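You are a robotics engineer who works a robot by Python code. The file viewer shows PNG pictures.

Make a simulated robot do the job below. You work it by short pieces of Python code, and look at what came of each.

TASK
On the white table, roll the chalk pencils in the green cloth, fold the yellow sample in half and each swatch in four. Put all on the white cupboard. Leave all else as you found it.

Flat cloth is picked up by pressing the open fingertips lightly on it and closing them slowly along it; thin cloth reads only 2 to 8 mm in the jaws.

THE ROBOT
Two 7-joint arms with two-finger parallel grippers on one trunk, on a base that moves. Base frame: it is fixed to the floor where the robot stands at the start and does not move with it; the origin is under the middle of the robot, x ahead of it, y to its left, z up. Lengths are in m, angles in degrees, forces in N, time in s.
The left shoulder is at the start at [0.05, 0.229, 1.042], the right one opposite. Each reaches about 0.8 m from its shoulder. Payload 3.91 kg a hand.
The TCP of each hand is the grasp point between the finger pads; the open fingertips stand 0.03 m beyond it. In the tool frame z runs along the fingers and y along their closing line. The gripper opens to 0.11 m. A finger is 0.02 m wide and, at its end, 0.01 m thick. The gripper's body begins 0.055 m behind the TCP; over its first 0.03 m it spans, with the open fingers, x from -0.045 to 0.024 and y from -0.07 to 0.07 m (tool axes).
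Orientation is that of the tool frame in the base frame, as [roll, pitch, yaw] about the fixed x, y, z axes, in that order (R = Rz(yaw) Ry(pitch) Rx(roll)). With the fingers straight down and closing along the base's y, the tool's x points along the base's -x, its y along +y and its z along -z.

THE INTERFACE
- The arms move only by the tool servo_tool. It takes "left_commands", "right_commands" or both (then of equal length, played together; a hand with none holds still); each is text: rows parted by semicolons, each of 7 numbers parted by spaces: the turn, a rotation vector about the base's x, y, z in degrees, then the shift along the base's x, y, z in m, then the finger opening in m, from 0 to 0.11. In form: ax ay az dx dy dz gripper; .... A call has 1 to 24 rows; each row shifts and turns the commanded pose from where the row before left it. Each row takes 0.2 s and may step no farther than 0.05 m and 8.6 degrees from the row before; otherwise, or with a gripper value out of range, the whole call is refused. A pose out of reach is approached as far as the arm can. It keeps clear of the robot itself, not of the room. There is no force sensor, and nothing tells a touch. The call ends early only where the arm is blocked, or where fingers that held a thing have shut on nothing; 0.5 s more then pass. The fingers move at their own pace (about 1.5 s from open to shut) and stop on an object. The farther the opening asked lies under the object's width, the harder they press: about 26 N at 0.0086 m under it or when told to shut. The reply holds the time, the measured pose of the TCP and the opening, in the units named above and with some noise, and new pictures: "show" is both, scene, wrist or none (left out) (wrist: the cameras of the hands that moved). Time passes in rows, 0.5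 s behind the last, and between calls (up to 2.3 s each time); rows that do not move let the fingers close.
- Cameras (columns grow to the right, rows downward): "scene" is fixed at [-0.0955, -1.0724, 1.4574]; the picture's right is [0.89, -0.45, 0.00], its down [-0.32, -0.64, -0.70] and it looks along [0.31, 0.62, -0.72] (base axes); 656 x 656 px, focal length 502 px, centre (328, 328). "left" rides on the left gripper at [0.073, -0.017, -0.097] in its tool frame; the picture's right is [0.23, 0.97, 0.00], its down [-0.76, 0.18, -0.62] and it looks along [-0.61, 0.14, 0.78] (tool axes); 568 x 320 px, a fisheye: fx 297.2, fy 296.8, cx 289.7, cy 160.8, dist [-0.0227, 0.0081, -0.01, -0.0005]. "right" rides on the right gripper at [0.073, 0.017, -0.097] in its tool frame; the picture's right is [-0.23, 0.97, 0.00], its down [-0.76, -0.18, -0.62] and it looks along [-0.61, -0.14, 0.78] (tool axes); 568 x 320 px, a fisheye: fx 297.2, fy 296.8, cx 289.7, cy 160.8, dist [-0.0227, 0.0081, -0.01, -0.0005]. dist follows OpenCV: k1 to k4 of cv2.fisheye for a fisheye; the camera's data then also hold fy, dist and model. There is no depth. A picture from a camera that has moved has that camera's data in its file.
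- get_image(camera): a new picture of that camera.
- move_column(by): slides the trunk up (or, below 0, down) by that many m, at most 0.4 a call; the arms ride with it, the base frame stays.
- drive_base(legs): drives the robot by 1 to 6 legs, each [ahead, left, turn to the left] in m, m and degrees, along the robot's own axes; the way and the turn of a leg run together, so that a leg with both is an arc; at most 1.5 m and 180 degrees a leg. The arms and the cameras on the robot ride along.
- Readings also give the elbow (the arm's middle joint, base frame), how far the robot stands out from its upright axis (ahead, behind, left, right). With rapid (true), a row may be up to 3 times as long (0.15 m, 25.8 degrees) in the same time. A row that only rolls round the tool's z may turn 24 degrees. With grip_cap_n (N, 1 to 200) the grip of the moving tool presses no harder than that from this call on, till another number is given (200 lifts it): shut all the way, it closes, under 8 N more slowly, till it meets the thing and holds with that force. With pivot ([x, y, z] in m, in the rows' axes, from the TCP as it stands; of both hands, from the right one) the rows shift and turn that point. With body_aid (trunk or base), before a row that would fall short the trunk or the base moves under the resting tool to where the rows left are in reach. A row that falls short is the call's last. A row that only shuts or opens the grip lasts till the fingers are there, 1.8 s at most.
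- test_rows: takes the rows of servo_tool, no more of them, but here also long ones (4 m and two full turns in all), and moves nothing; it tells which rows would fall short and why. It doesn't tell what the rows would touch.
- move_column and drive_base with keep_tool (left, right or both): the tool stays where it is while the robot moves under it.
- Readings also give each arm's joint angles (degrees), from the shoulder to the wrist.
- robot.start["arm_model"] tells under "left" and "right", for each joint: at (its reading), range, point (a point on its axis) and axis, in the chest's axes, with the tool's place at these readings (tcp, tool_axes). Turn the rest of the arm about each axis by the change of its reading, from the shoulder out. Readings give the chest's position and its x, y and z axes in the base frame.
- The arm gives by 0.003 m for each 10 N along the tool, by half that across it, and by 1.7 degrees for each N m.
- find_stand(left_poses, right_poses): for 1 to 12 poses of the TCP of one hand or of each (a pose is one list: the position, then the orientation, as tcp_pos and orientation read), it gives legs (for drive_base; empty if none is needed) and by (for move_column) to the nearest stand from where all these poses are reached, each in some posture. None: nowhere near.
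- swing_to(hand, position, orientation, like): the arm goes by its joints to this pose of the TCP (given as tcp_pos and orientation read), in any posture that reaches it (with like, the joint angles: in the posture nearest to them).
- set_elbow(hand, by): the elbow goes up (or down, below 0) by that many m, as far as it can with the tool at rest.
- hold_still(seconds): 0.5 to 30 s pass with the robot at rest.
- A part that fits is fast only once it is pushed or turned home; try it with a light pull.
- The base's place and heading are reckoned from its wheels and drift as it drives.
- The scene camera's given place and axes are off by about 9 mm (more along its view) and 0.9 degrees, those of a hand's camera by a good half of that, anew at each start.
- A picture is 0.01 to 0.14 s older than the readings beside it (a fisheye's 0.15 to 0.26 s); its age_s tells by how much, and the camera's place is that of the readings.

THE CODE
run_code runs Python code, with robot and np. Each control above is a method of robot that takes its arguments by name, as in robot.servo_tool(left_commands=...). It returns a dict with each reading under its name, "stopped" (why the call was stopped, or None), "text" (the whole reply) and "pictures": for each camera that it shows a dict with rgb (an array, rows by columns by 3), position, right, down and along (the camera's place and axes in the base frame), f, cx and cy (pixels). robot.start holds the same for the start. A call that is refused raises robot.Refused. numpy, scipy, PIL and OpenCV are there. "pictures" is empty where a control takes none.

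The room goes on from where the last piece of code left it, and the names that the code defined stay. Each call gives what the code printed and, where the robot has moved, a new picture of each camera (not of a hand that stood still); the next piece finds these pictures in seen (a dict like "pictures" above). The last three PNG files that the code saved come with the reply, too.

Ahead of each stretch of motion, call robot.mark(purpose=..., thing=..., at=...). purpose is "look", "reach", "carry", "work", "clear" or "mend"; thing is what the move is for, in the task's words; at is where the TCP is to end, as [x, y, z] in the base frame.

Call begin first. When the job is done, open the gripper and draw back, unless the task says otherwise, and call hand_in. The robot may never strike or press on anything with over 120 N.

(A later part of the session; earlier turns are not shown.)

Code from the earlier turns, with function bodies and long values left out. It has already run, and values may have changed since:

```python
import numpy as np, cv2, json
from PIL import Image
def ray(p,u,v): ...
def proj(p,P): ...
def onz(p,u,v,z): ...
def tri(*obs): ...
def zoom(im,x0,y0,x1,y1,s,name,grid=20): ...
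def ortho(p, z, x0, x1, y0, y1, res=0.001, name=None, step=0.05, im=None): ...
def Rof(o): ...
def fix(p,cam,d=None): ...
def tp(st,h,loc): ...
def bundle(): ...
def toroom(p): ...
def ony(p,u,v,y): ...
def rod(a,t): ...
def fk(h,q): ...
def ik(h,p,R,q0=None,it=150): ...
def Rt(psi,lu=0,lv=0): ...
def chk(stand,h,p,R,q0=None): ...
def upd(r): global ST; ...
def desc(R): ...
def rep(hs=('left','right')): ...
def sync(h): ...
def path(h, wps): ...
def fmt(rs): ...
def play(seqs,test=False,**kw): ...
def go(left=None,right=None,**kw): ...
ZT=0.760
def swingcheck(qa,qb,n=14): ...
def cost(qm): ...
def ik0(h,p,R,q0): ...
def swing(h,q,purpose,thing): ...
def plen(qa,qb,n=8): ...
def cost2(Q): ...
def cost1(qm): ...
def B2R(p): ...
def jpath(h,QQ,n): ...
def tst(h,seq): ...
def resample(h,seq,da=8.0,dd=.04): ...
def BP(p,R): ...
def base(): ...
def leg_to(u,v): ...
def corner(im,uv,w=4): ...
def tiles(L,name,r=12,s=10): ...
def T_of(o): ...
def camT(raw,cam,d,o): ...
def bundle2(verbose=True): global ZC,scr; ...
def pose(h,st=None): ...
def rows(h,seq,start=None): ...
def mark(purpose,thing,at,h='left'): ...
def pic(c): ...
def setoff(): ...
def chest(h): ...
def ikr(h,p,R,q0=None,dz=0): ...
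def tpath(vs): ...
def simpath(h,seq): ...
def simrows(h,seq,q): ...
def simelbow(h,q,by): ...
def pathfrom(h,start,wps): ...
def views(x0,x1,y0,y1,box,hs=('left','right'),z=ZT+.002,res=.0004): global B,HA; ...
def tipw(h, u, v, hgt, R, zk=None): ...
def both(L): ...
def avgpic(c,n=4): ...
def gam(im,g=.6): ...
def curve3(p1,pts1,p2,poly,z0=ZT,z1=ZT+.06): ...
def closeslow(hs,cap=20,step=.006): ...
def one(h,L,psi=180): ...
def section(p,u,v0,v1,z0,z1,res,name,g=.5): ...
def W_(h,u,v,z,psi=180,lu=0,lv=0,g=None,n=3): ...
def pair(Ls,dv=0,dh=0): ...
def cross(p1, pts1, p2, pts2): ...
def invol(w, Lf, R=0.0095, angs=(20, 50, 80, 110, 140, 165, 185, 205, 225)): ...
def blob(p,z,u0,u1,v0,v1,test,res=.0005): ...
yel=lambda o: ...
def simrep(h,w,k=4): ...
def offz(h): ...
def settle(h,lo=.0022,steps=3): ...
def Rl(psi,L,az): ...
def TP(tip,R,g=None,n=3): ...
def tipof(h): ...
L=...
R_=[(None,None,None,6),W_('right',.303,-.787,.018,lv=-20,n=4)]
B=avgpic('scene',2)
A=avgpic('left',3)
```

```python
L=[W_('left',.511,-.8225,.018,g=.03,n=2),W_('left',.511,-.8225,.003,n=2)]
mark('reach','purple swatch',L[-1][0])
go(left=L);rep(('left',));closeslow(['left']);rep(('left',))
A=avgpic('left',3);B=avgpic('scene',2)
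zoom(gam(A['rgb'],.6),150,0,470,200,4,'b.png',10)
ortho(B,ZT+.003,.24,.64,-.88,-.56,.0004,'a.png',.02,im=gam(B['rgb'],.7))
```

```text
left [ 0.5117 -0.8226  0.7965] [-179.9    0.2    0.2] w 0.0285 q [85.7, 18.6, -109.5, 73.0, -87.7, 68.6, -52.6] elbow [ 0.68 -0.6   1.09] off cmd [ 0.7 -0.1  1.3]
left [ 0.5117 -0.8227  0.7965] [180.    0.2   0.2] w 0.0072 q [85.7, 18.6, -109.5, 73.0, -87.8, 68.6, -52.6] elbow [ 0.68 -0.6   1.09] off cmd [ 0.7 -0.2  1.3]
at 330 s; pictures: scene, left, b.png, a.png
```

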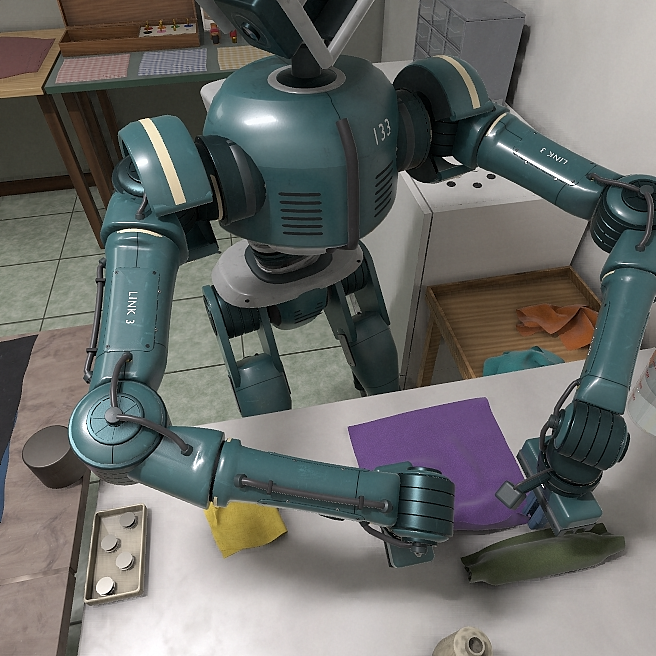

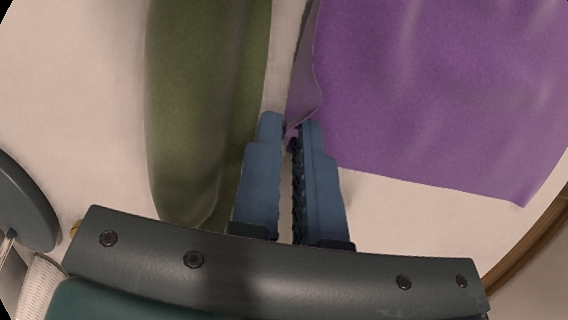

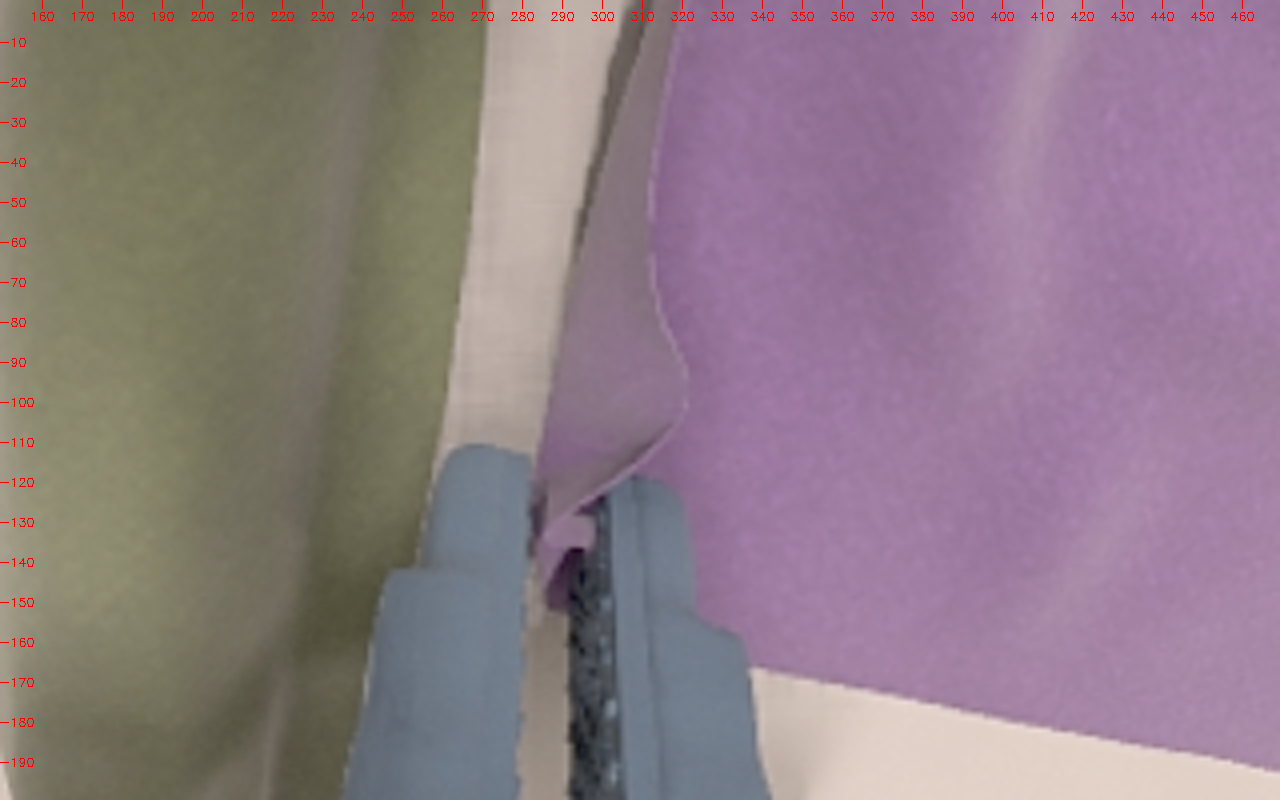

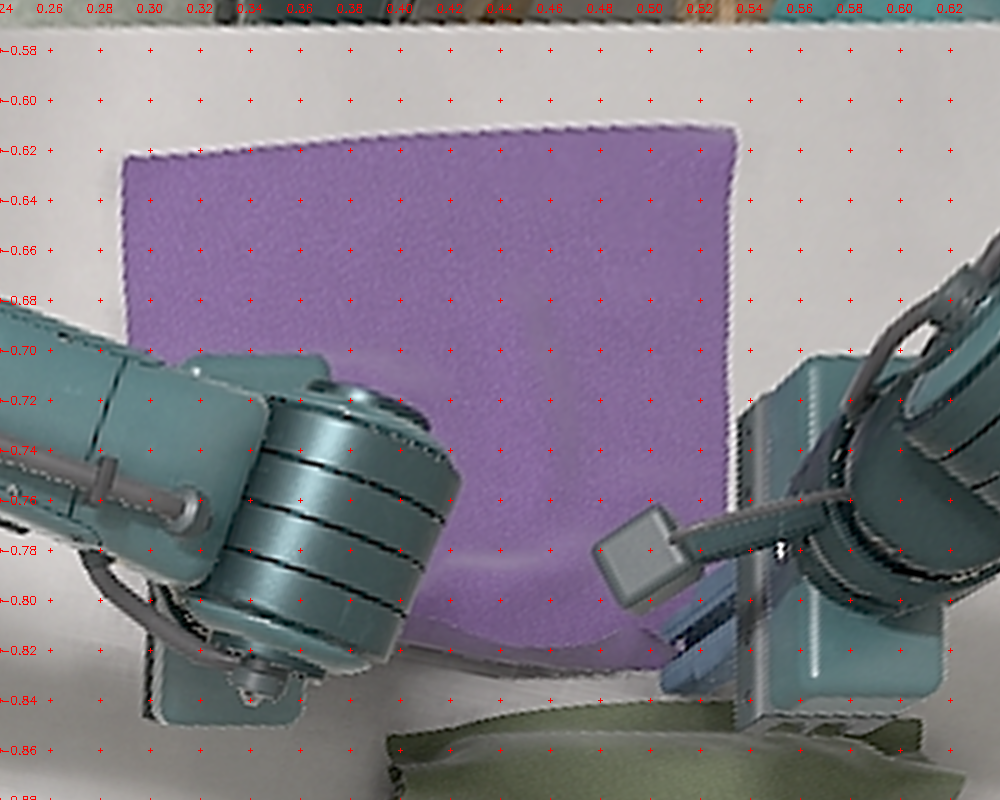

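```python
L=one('left',[(.513,-.812,.035,0,0,None,3),(.514,-.775,.075,0,2,None,3),(.515,-.725,.088,0,8,None,3),(.515,-.68,.068,0,17,None,3),(.514,-.648,.032,0,25,None,4)])
R_=one('right',[(.303,-.79,.04,0,-14,None,3),(.302,-.772,.07,0,-4,None,3),(.301,-.735,.083,0,7,None,3),(.300,-.695,.066,0,17,None,3),(.299,-.665,.033,0,25,None,4)])
r=go(left=L,right=R_,test=True)
if 'every row' in r['text']:
    mark('work','purple swatch',L[-1][0])
    go(left=L,right=R_);rep()
A=avgpic('left',2);A_=avgpic('right',2);B=avgpic('scene',2)
ortho(B,ZT+.005,.24,.60,-.82,-.56,.00033,'a.png',.02,im=gam(B['rgb'],.7))
Image.fromarray(np.vstack([cv2.resize(gam(p['rgb'],.7),None,fx=2,fy=2,interpolation=cv2.INTER_CUBIC) for p in(A,A_)])).save('c.png')
```

```text
every row is in reach
left [ 0.5148 -0.6351  0.8227] [-179.7   -0.1   25.1] w 0.0015 q [87.9, 49.4, -120.4, 136.6, -142.2, 65.4, -4.6] elbow [ 0.79 -0.47  1.11] off cmd [0.8 0.2 1.3]
right [ 0.2983 -0.6523  0.8197] [179.8   0.4  25.2] w 0.0015 q [76.6, 18.8, -110.3, 130.8, 46.2, -98.3, 44.2] elbow [ 0.08 -0.78  1.05] off cmd [-0.7  0.   1. ]
at 334 s; pictures: scene, right, left, a.png, c.png
```

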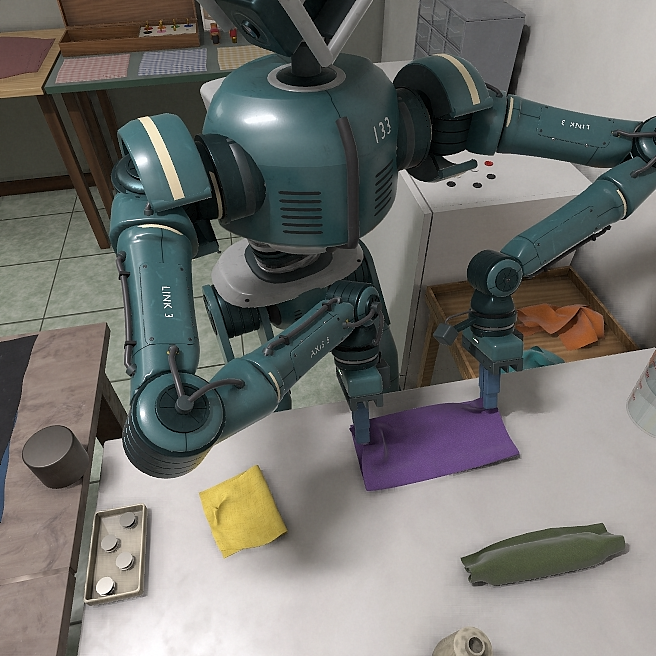

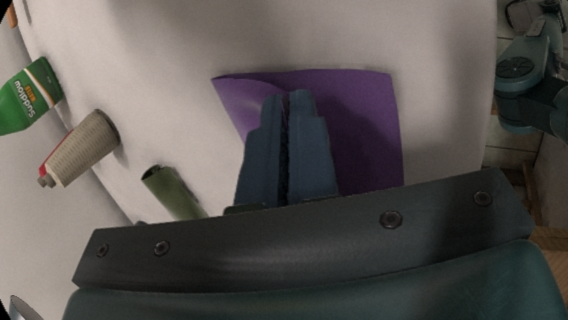

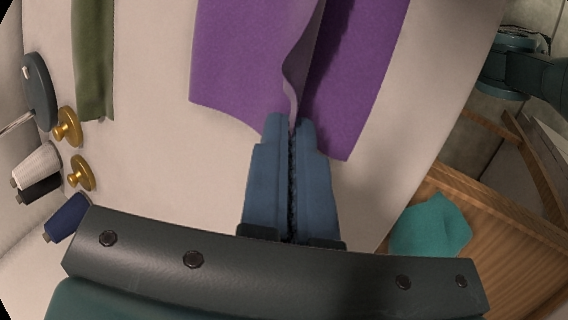

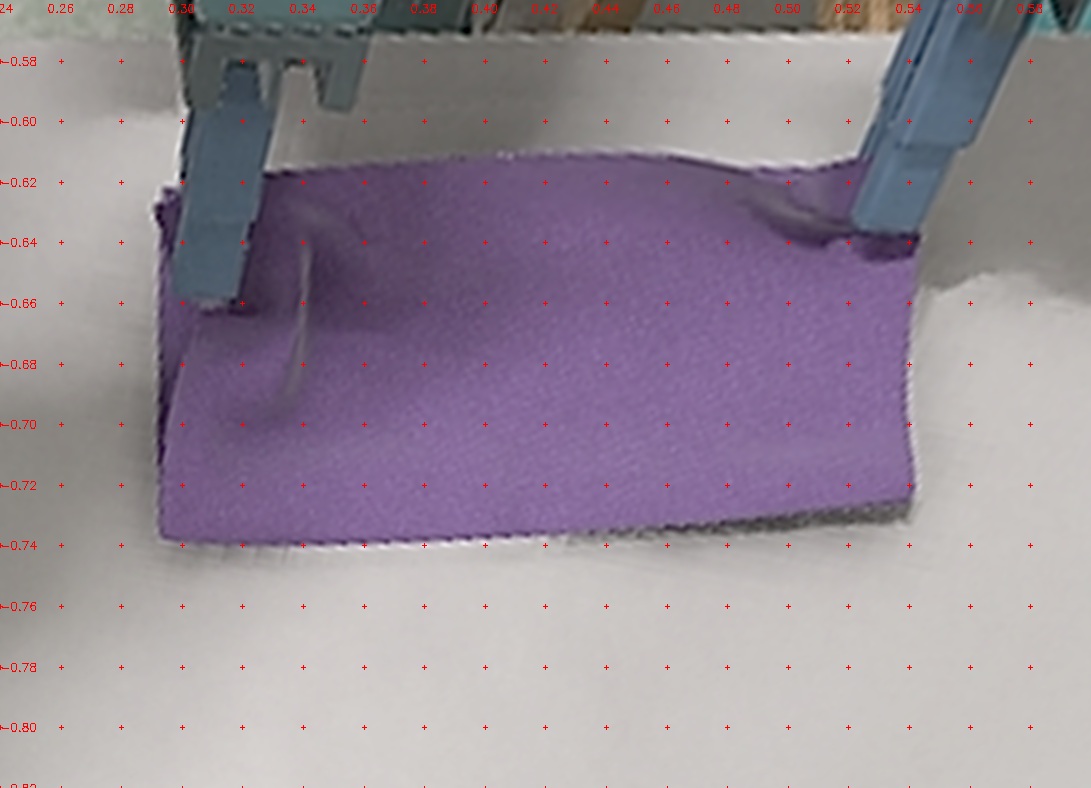

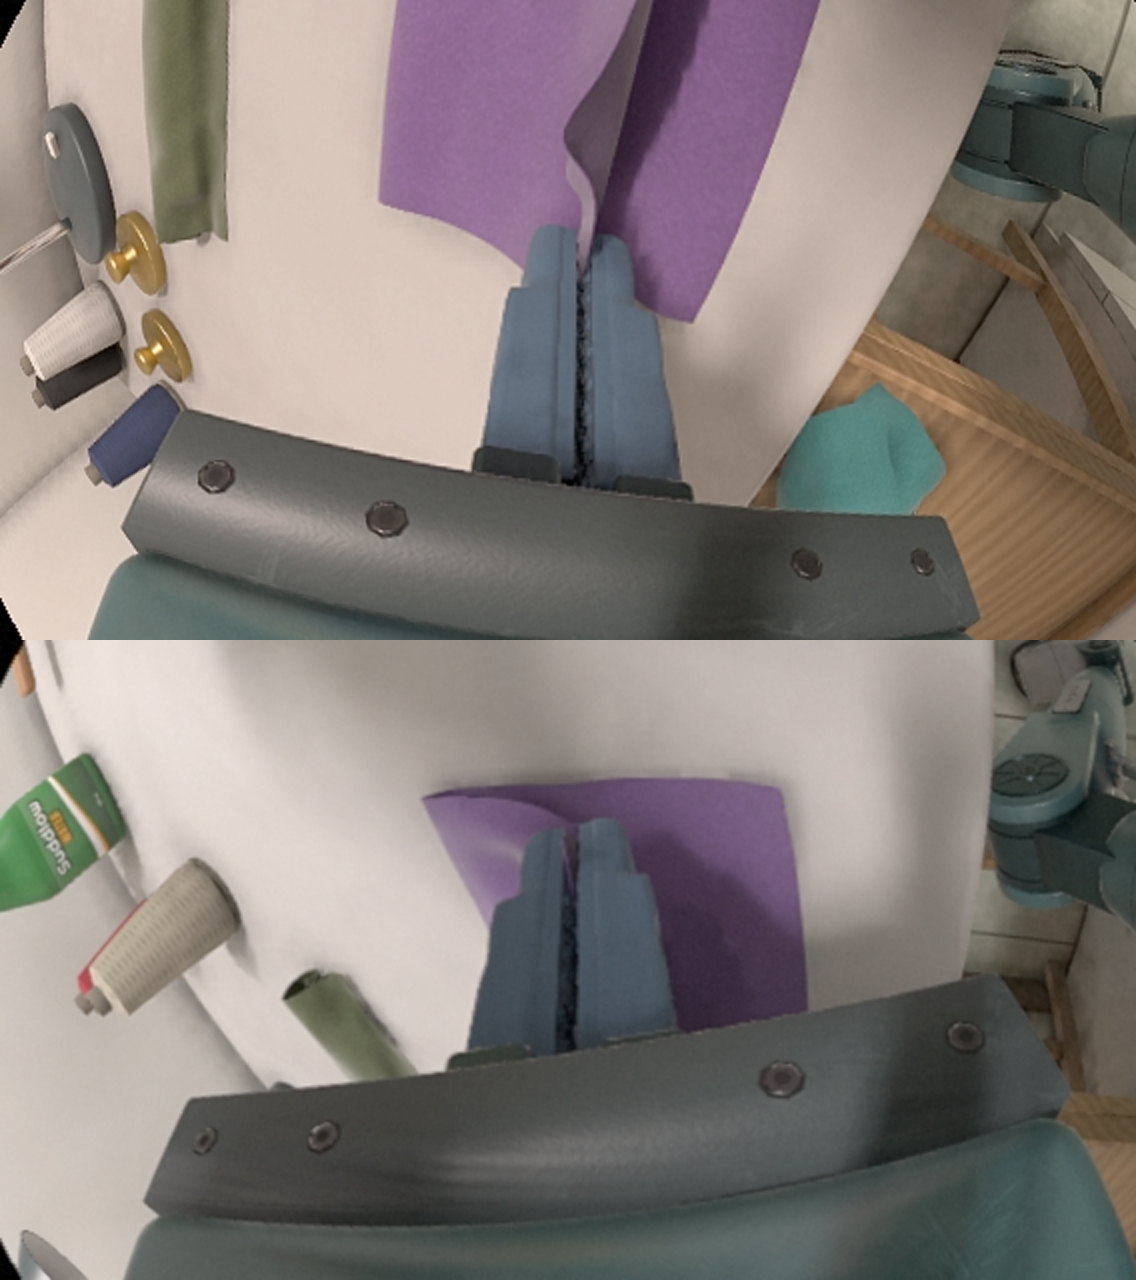

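```python
L=one('left',[(.515,-.640,.016,0,28,None,3),(.515,-.640,.016,0,28,.016,1),(.515,-.622,.021,0,25,.018,2),(.515,-.622,.055,0,12,.02,3)])
R_=one('right',[(.298,-.655,.016,0,28,None,3),(.298,-.655,.016,0,28,.016,1),(.298,-.632,.022,0,25,.018,2),(.29,-.635,.06,0,12,.02,3)])
L2=[W_('left',.47,-.66,.07,psi=200,g=.024,n=4),W_('left',.38,-.68,.065,psi=238,g=.026,n=5),W_('left',.305,-.682,.045,psi=272,g=.028,n=5)]
R2=[W_('right',.2,-.69,.11,g=.02,n=4),W_('right',.12,-.72,.13,g=.02,n=4)]
r=go(left=L+L2,right=R_+R2,test=True);simrep('right',R_+R2,3);simrep('left',L+L2,3)
```

```text
every row is in reach
right [  76.   18. -111.  131.   44.  -99.   45.] 0.0 [ 0.08 -0.76  1.05]
right [  74.   16. -114.  130.   41. -100.   48.] 0.0 [ 0.09 -0.76  1.03]
right [  74.   17. -109.  133.   48.  -99.   47.] 0.0 [ 0.08 -0.76  1.04]
right [ 79.  29. -98. 135.  66. -92.  34.] 0.0 [ 0.02 -0.76  1.07]
right [ 84.  53. -92. 136.  82. -88.  10.] 0.0 [-0.1  -0.72  1.1 ]
right [ 87.  70. -91. 136.  86. -88.  -6.] 0.0 [-0.17 -0.67  1.12]
right [ 87.  72. -91. 136.  87. -88.  -8.] 0.0 [-0.17 -0.66  1.12]
left [  87.   50. -121.  137. -145.   65.   -4.] 0.0 [ 0.78 -0.46  1.1 ]
left [  83.   50. -122.  137. -152.   65.   -1.] 0.0 [ 0.78 -0.46  1.09]
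left [  89.   51. -122.  139. -138.   66.   -6.] 0.0 [ 0.78 -0.46  1.11]
left [  96.   46. -116.  133. -111.   69.  -11.] 0.0 [ 0.77 -0.48  1.14]
left [  95.   33. -110.  119.  -95.   73.   -2.] 0.0 [ 0.73 -0.54  1.14]
left [  93.   23. -108.  114.  -94.   74.   26.] 0.0 [ 0.69 -0.57  1.14]
left [  91.   13. -106.  108.  -94.   75.   53.] 0.0 [ 0.64 -0.6   1.12]
left [  88.    4. -106.  102.  -95.   75.   77.] 0.0 [ 0.59 -0.62  1.11]
left [  87.    3. -106.  101.  -96.   75.   84.] 0.0 [ 0.59 -0.62  1.11]
at 334 s; pictures: scene
```

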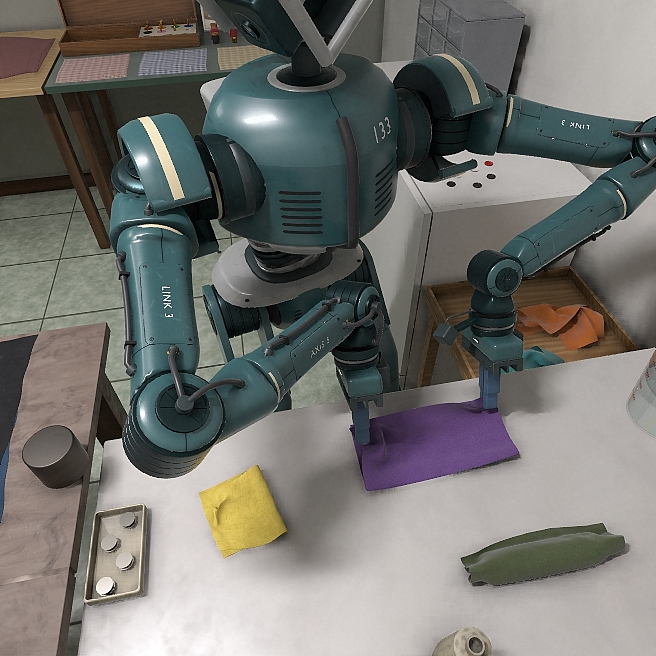

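```python
R2=[W_('right',.21,-.68,.11,g=.02,n=4),W_('right',.15,-.70,.12,g=.02,n=3)]
mark('work','purple swatch',L[0][0])
go(left=L+L2[:1],right=R_+R2);rep()
A=avgpic('left',2);B=avgpic('scene',3)
ortho(B,ZT+.005,.24,.60,-.82,-.56,.00033,'a.png',.02,im=gam(B['rgb'],.7))
zoom(gam(A['rgb'],.6),100,0,468,220,3,'b.png',20)
```

```text
left [ 0.471  -0.6593  0.8641] [-159.7   -0.2    0.2] w 0.0247 q [96.0, 33.6, -110.5, 119.7, -94.5, 72.7, -1.2] elbow [ 0.74 -0.55  1.14] off cmd [1.  0.7 1.9]
right [ 0.1494 -0.7001  0.9096] [180.    0.1   0.2] w 0.0186 q [83.9, 65.4, -89.6, 138.6, 84.2, -88.6, 0.7] elbow [-0.14 -0.7   1.11] off cmd [-0.6 -0.1  1.1]
at 338 s; pictures: scene, right, left, a.png, b.png
```

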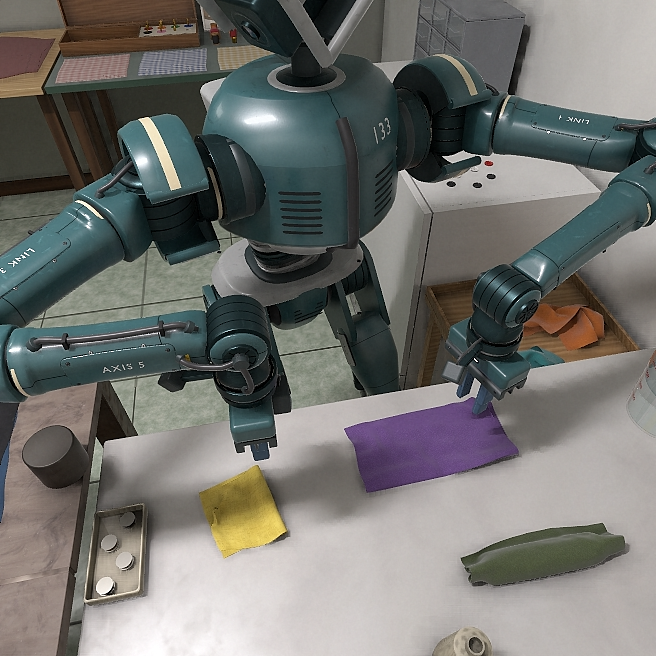

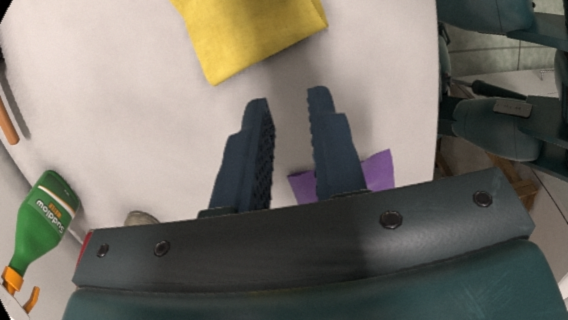

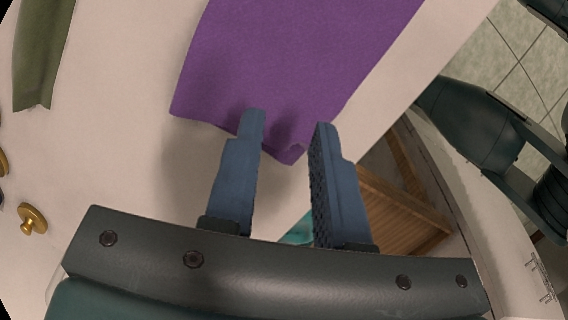

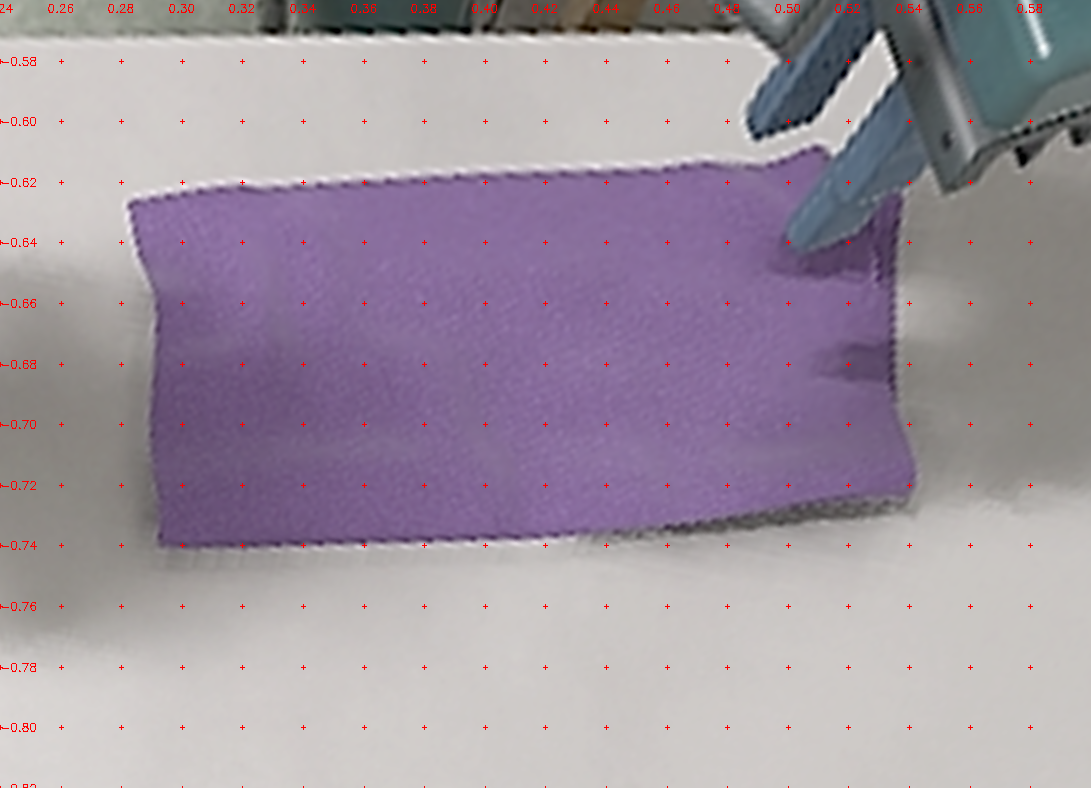

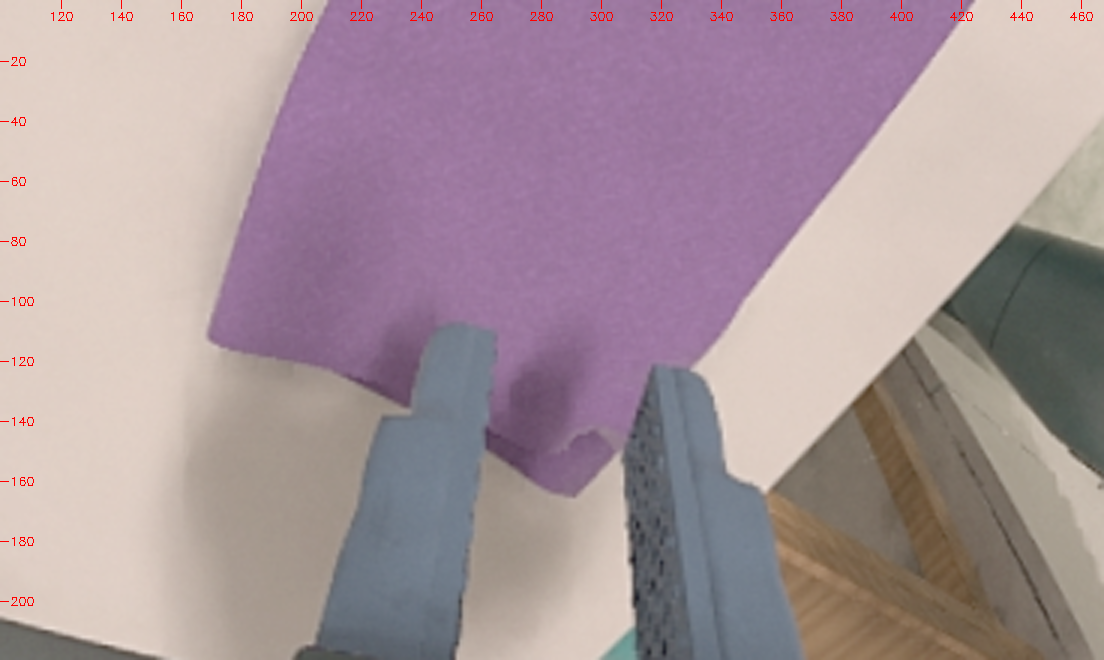

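```python
L=[W_('left',.38,-.68,.065,psi=238,g=.026,n=5),W_('left',.30,-.683,.04,psi=270,g=.028,n=5)]
mark('reach','purple swatch',L[-1][0])
go(left=L);rep(('left',))
A=avgpic('left',4)
ortho(A,ZT+.003,.24,.42,-.76,-.60,.00016,'a.png',.01,im=gam(A['rgb'],.7))
```

```text
left [ 0.3011 -0.6827  0.8337] [-89.9  -0.4   0.1] w 0.0277 q [87.7, 1.8, -105.9, 100.6, -95.4, 75.1, 82.6] elbow [ 0.6  -0.64  1.1 ] off cmd [1.1 0.3 1.5]
at 340 s; pictures: scene, left, a.png
```

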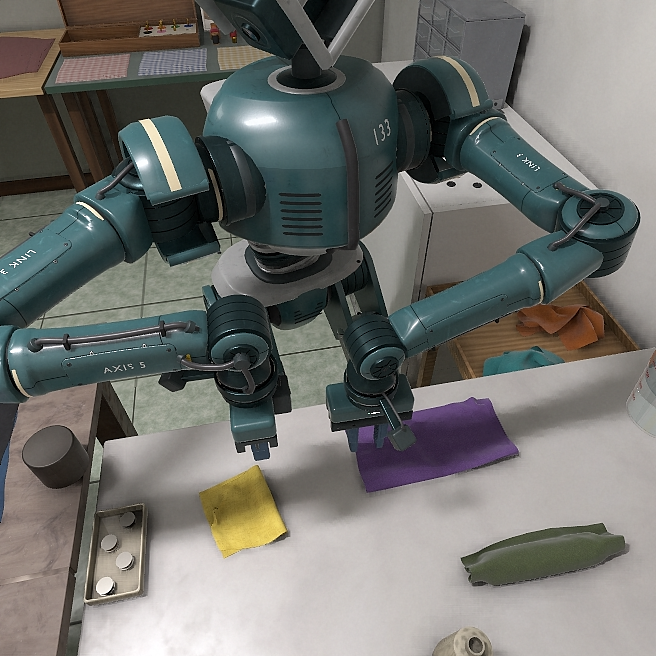

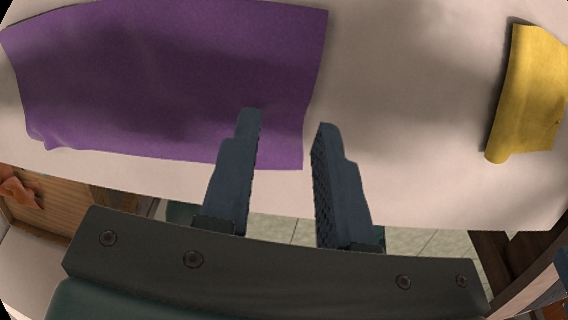

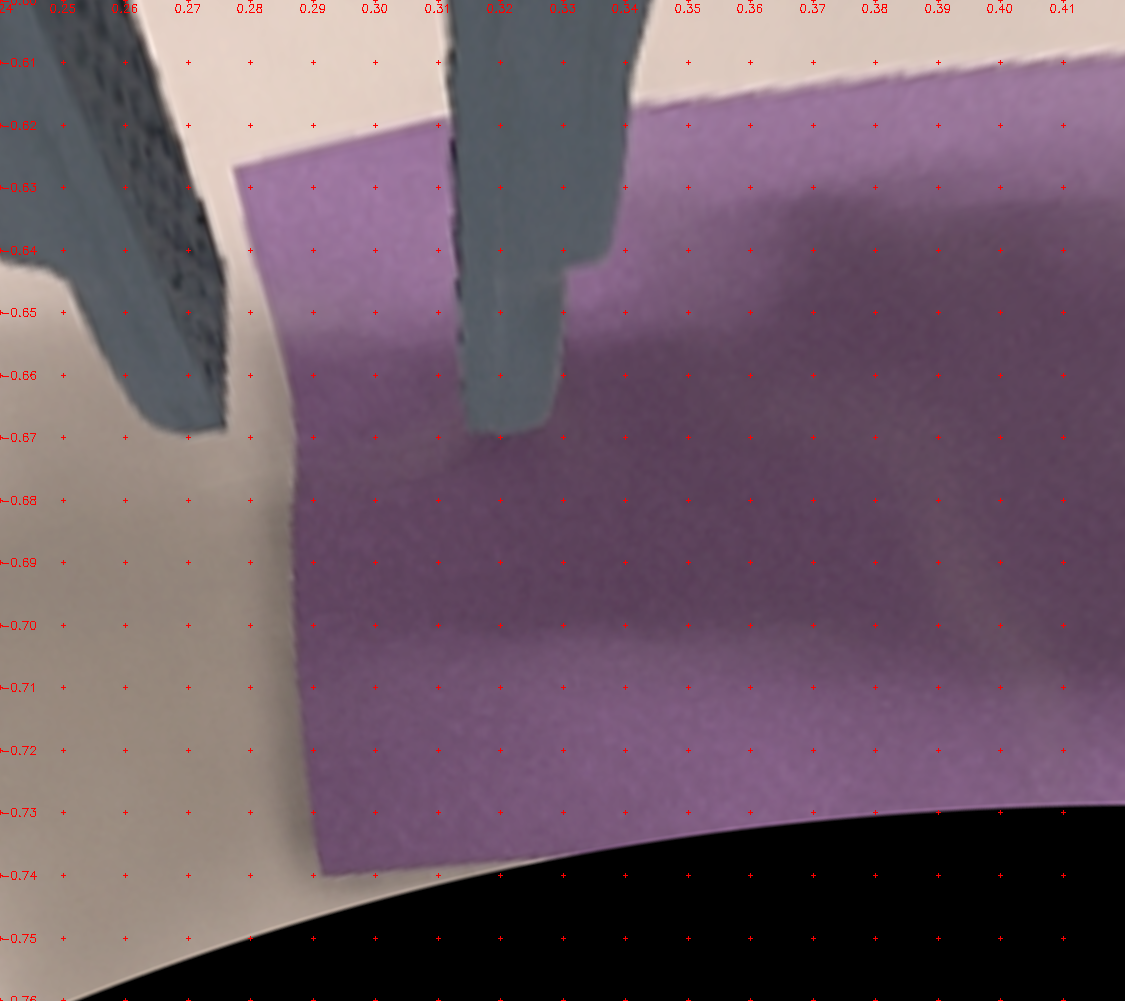

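```python
L=[W_('left',.2975,-.681,.014,psi=272,lu=-6,g=.03,n=2),W_('left',.2975,-.681,-.0005,psi=272,lu=-6,g=.03,n=3)]
mark('reach','purple swatch',L[-1][0])
go(left=L);rep(('left',));settle('left');closeslow(['left']);rep(('left',))
A=avgpic('left',3);B=avgpic('scene',2)
zoom(gam(A['rgb'],.55),180,0,400,160,5,'a.png',10)
ortho(B,ZT+.005,.24,.60,-.82,-.56,.00033,'b.png',.02,im=gam(B['rgb'],.7))
```

```text
left [ 0.2953 -0.6807  0.7956] [-87.9  -5.9  -0. ] w 0.0304 q [84.6, -3.9, -110.5, 94.8, -98.0, 76.4, 85.8] elbow [ 0.56 -0.64  1.09] off cmd [0.9 0.3 4. ]
left [ 0.2948 -0.6818  0.7961] [-87.6  -6.4  -0.1] w 0.0046 q [84.7, -4.3, -110.4, 94.4, -97.9, 76.9, 86.1] elbow [ 0.56 -0.64  1.09] off cmd [ 0.5 -0.8  4.5]
at 343 s; pictures: scene, left, a.png, b.png
```

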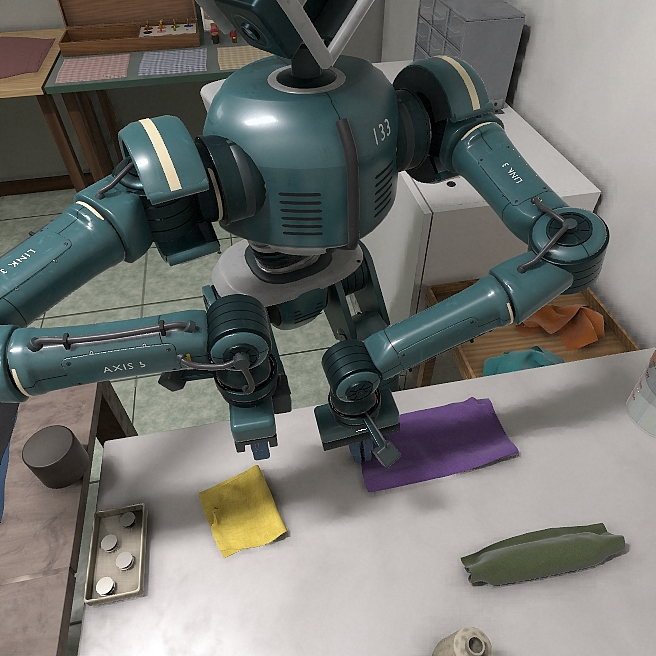

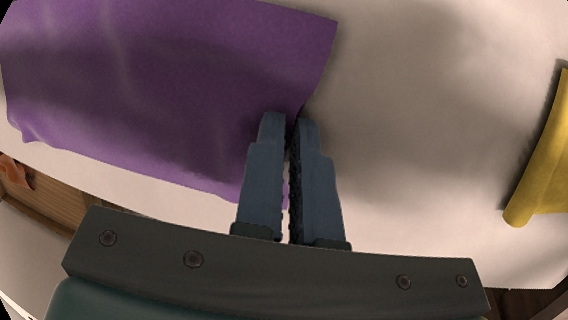

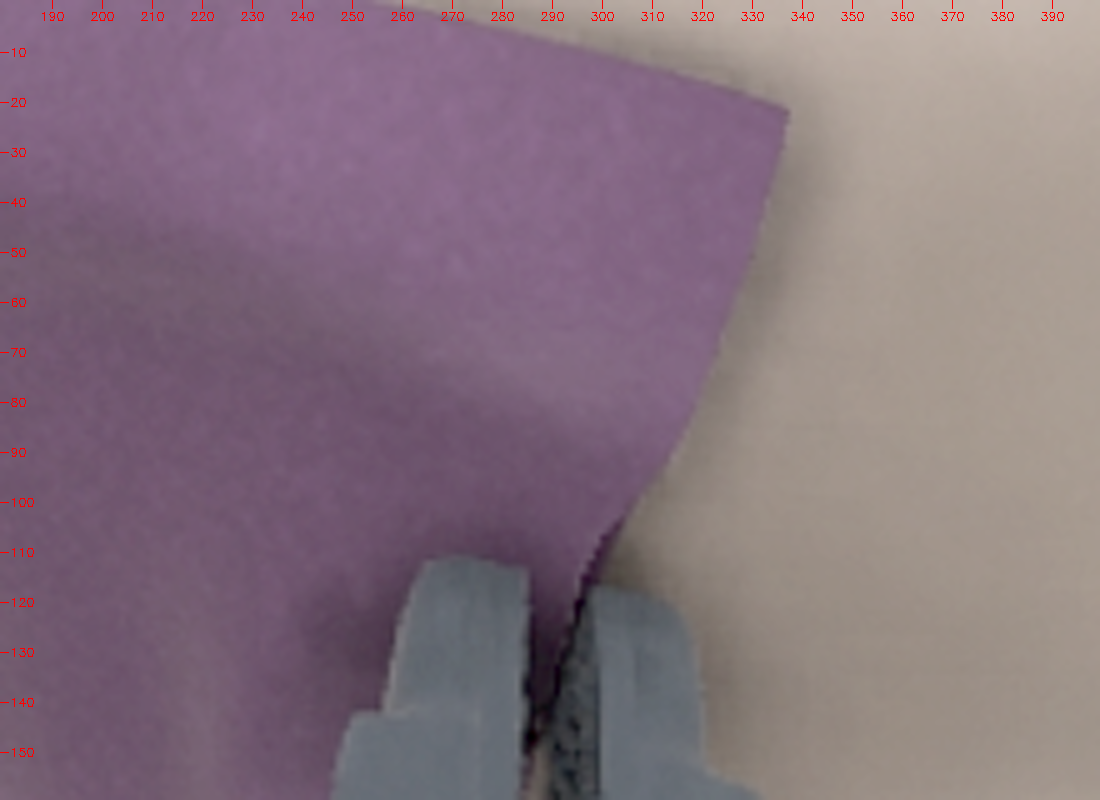

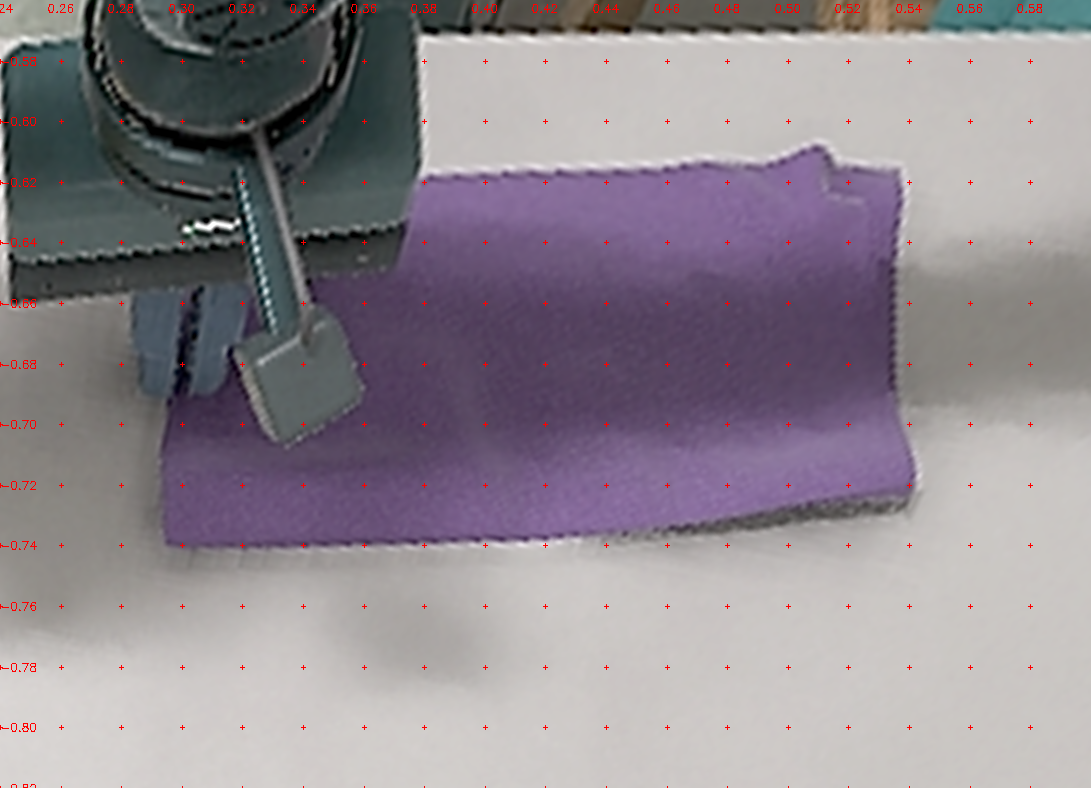

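```python
views(0.0,0.75,-0.95,-0.52,(100,100,656,656),res=.0007)
rep() if False else None
print(tipof('left'),tipof('right'))
```

```text
[ 0.2982 -0.6818  0.7663] [ 0.1493 -0.6998  0.8795]
at 343 s; pictures: a.png, b.png, c.png
```

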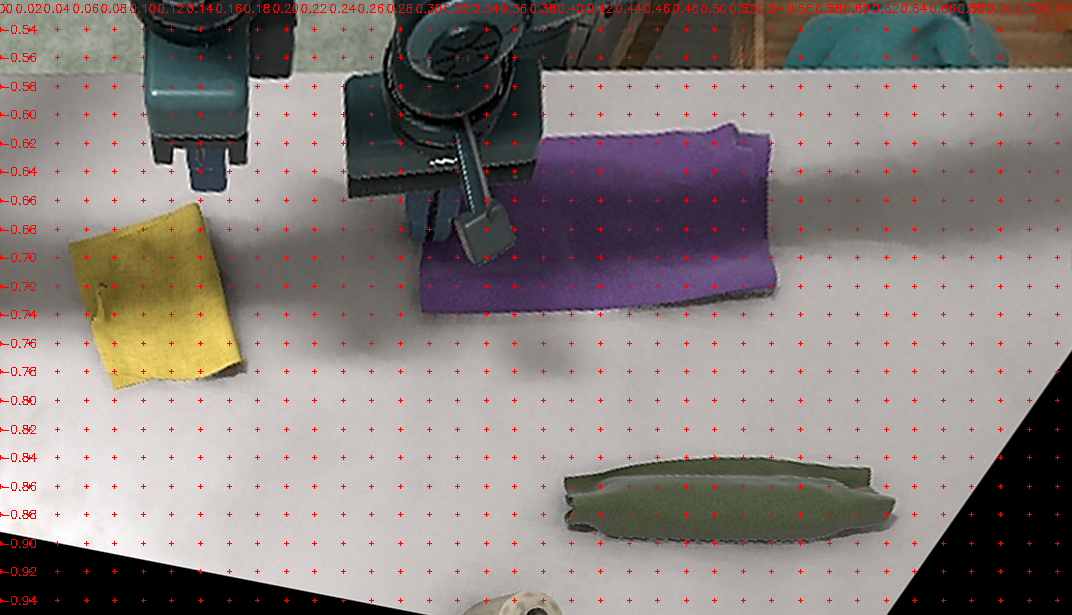

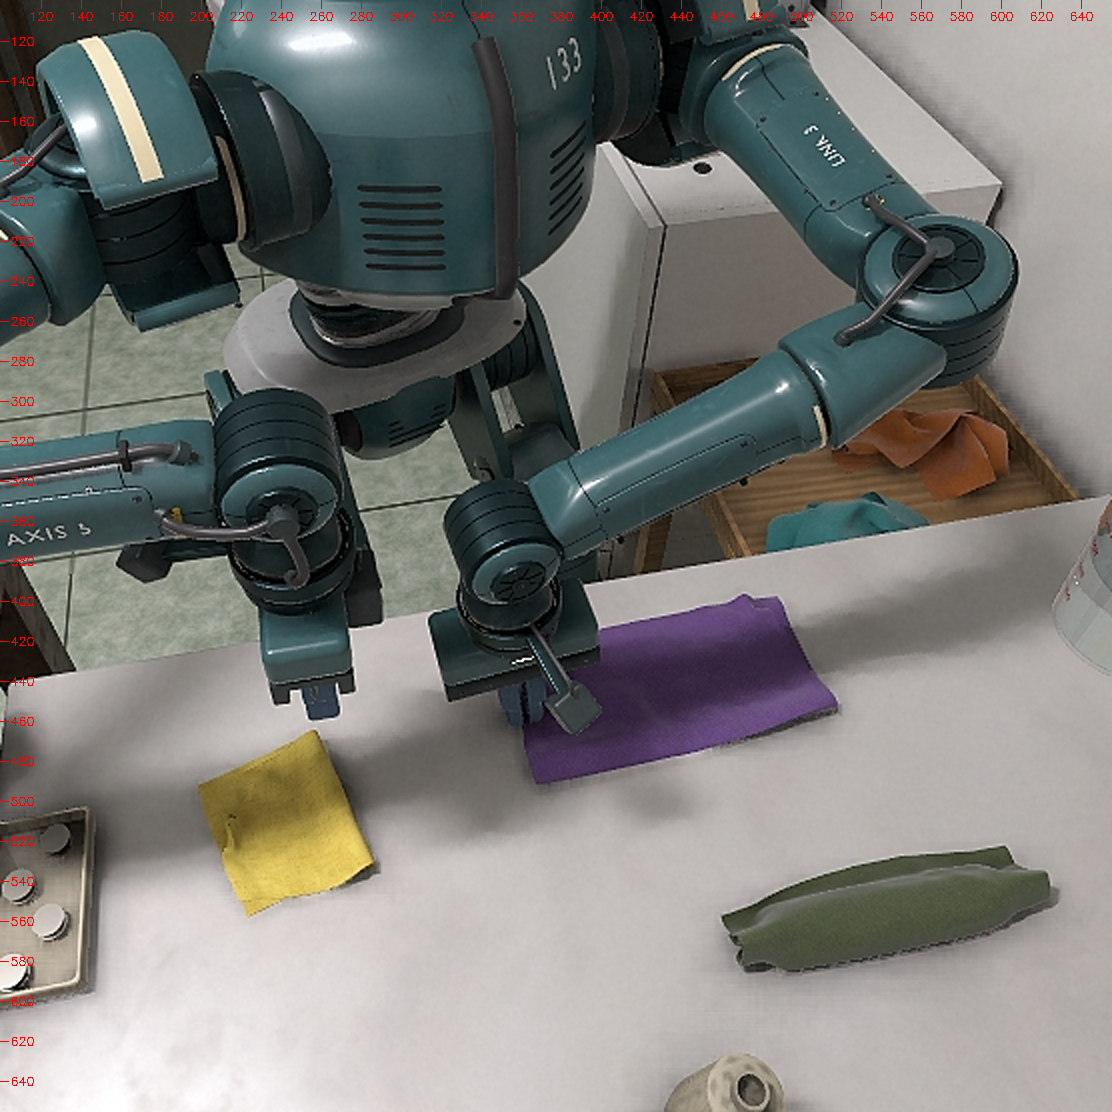

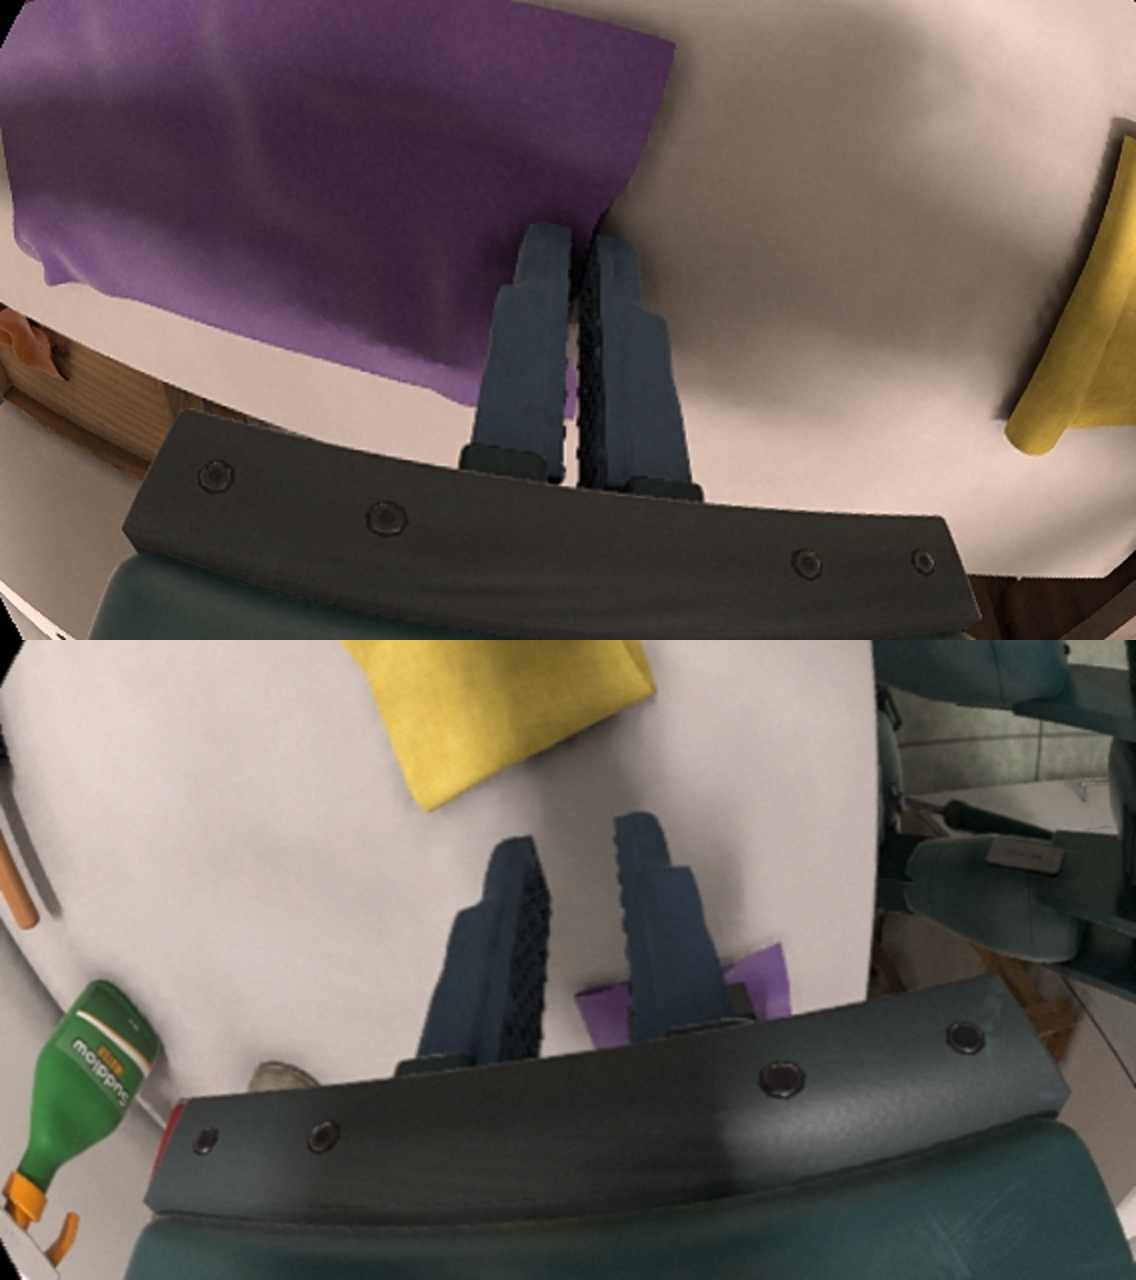

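```python
w=one('left',[(.303,-.681,.03,-4,0,None,2),(.338,-.680,.066,2,0,None,3),(.385,-.678,.083,9,0,None,3)],psi=272)
w2=one('left',[(.44,-.676,.075,18,0,None,3),(.495,-.674,.036,28,0,None,4),(.524,-.673,.018,30,0,None,2)],psi=272)
simrep('left',w+w2,3)
mark('work','purple swatch',w2[-1][0])
r=go(left=w);rep(['left'])
views(0.2,0.65,-0.85,-0.52,(300,340,560,560),res=.0005)
```

```text
left [  85.   -3. -110.   96.  -98.   76.   86.] 0.0 [ 0.56 -0.63  1.09]
left [  89.    7. -105.  105.  -94.   76.   83.] 0.0 [ 0.61 -0.62  1.11]
left [  91.   20. -102.  112.  -92.   72.   77.] 0.0 [ 0.67 -0.58  1.12]
left [  88.   35. -101.  116.  -90.   66.   64.] 0.0 [ 0.74 -0.53  1.11]
left [  83.   47. -100.  114.  -85.   61.   47.] 0.0 [ 0.77 -0.48  1.09]
left [  76.   54. -100.  107.  -78.   57.   29.] 0.0 [ 0.78 -0.44  1.07]
left [ 75.  55. -99. 105. -76.  57.  25.] 0.0 [ 0.79 -0.43  1.07]
left [ 0.3906 -0.6779  0.8772] [-87.7   8.6  -0.2] w 0.0015 q [90.2, 24.8, -101.1, 113.9, -91.4, 71.7, 73.7] elbow [ 0.71 -0.58  1.12] off cmd [0.9 0.1 2.3]
at 345 s; pictures: scene, left, a.png, b.png, c.png
```

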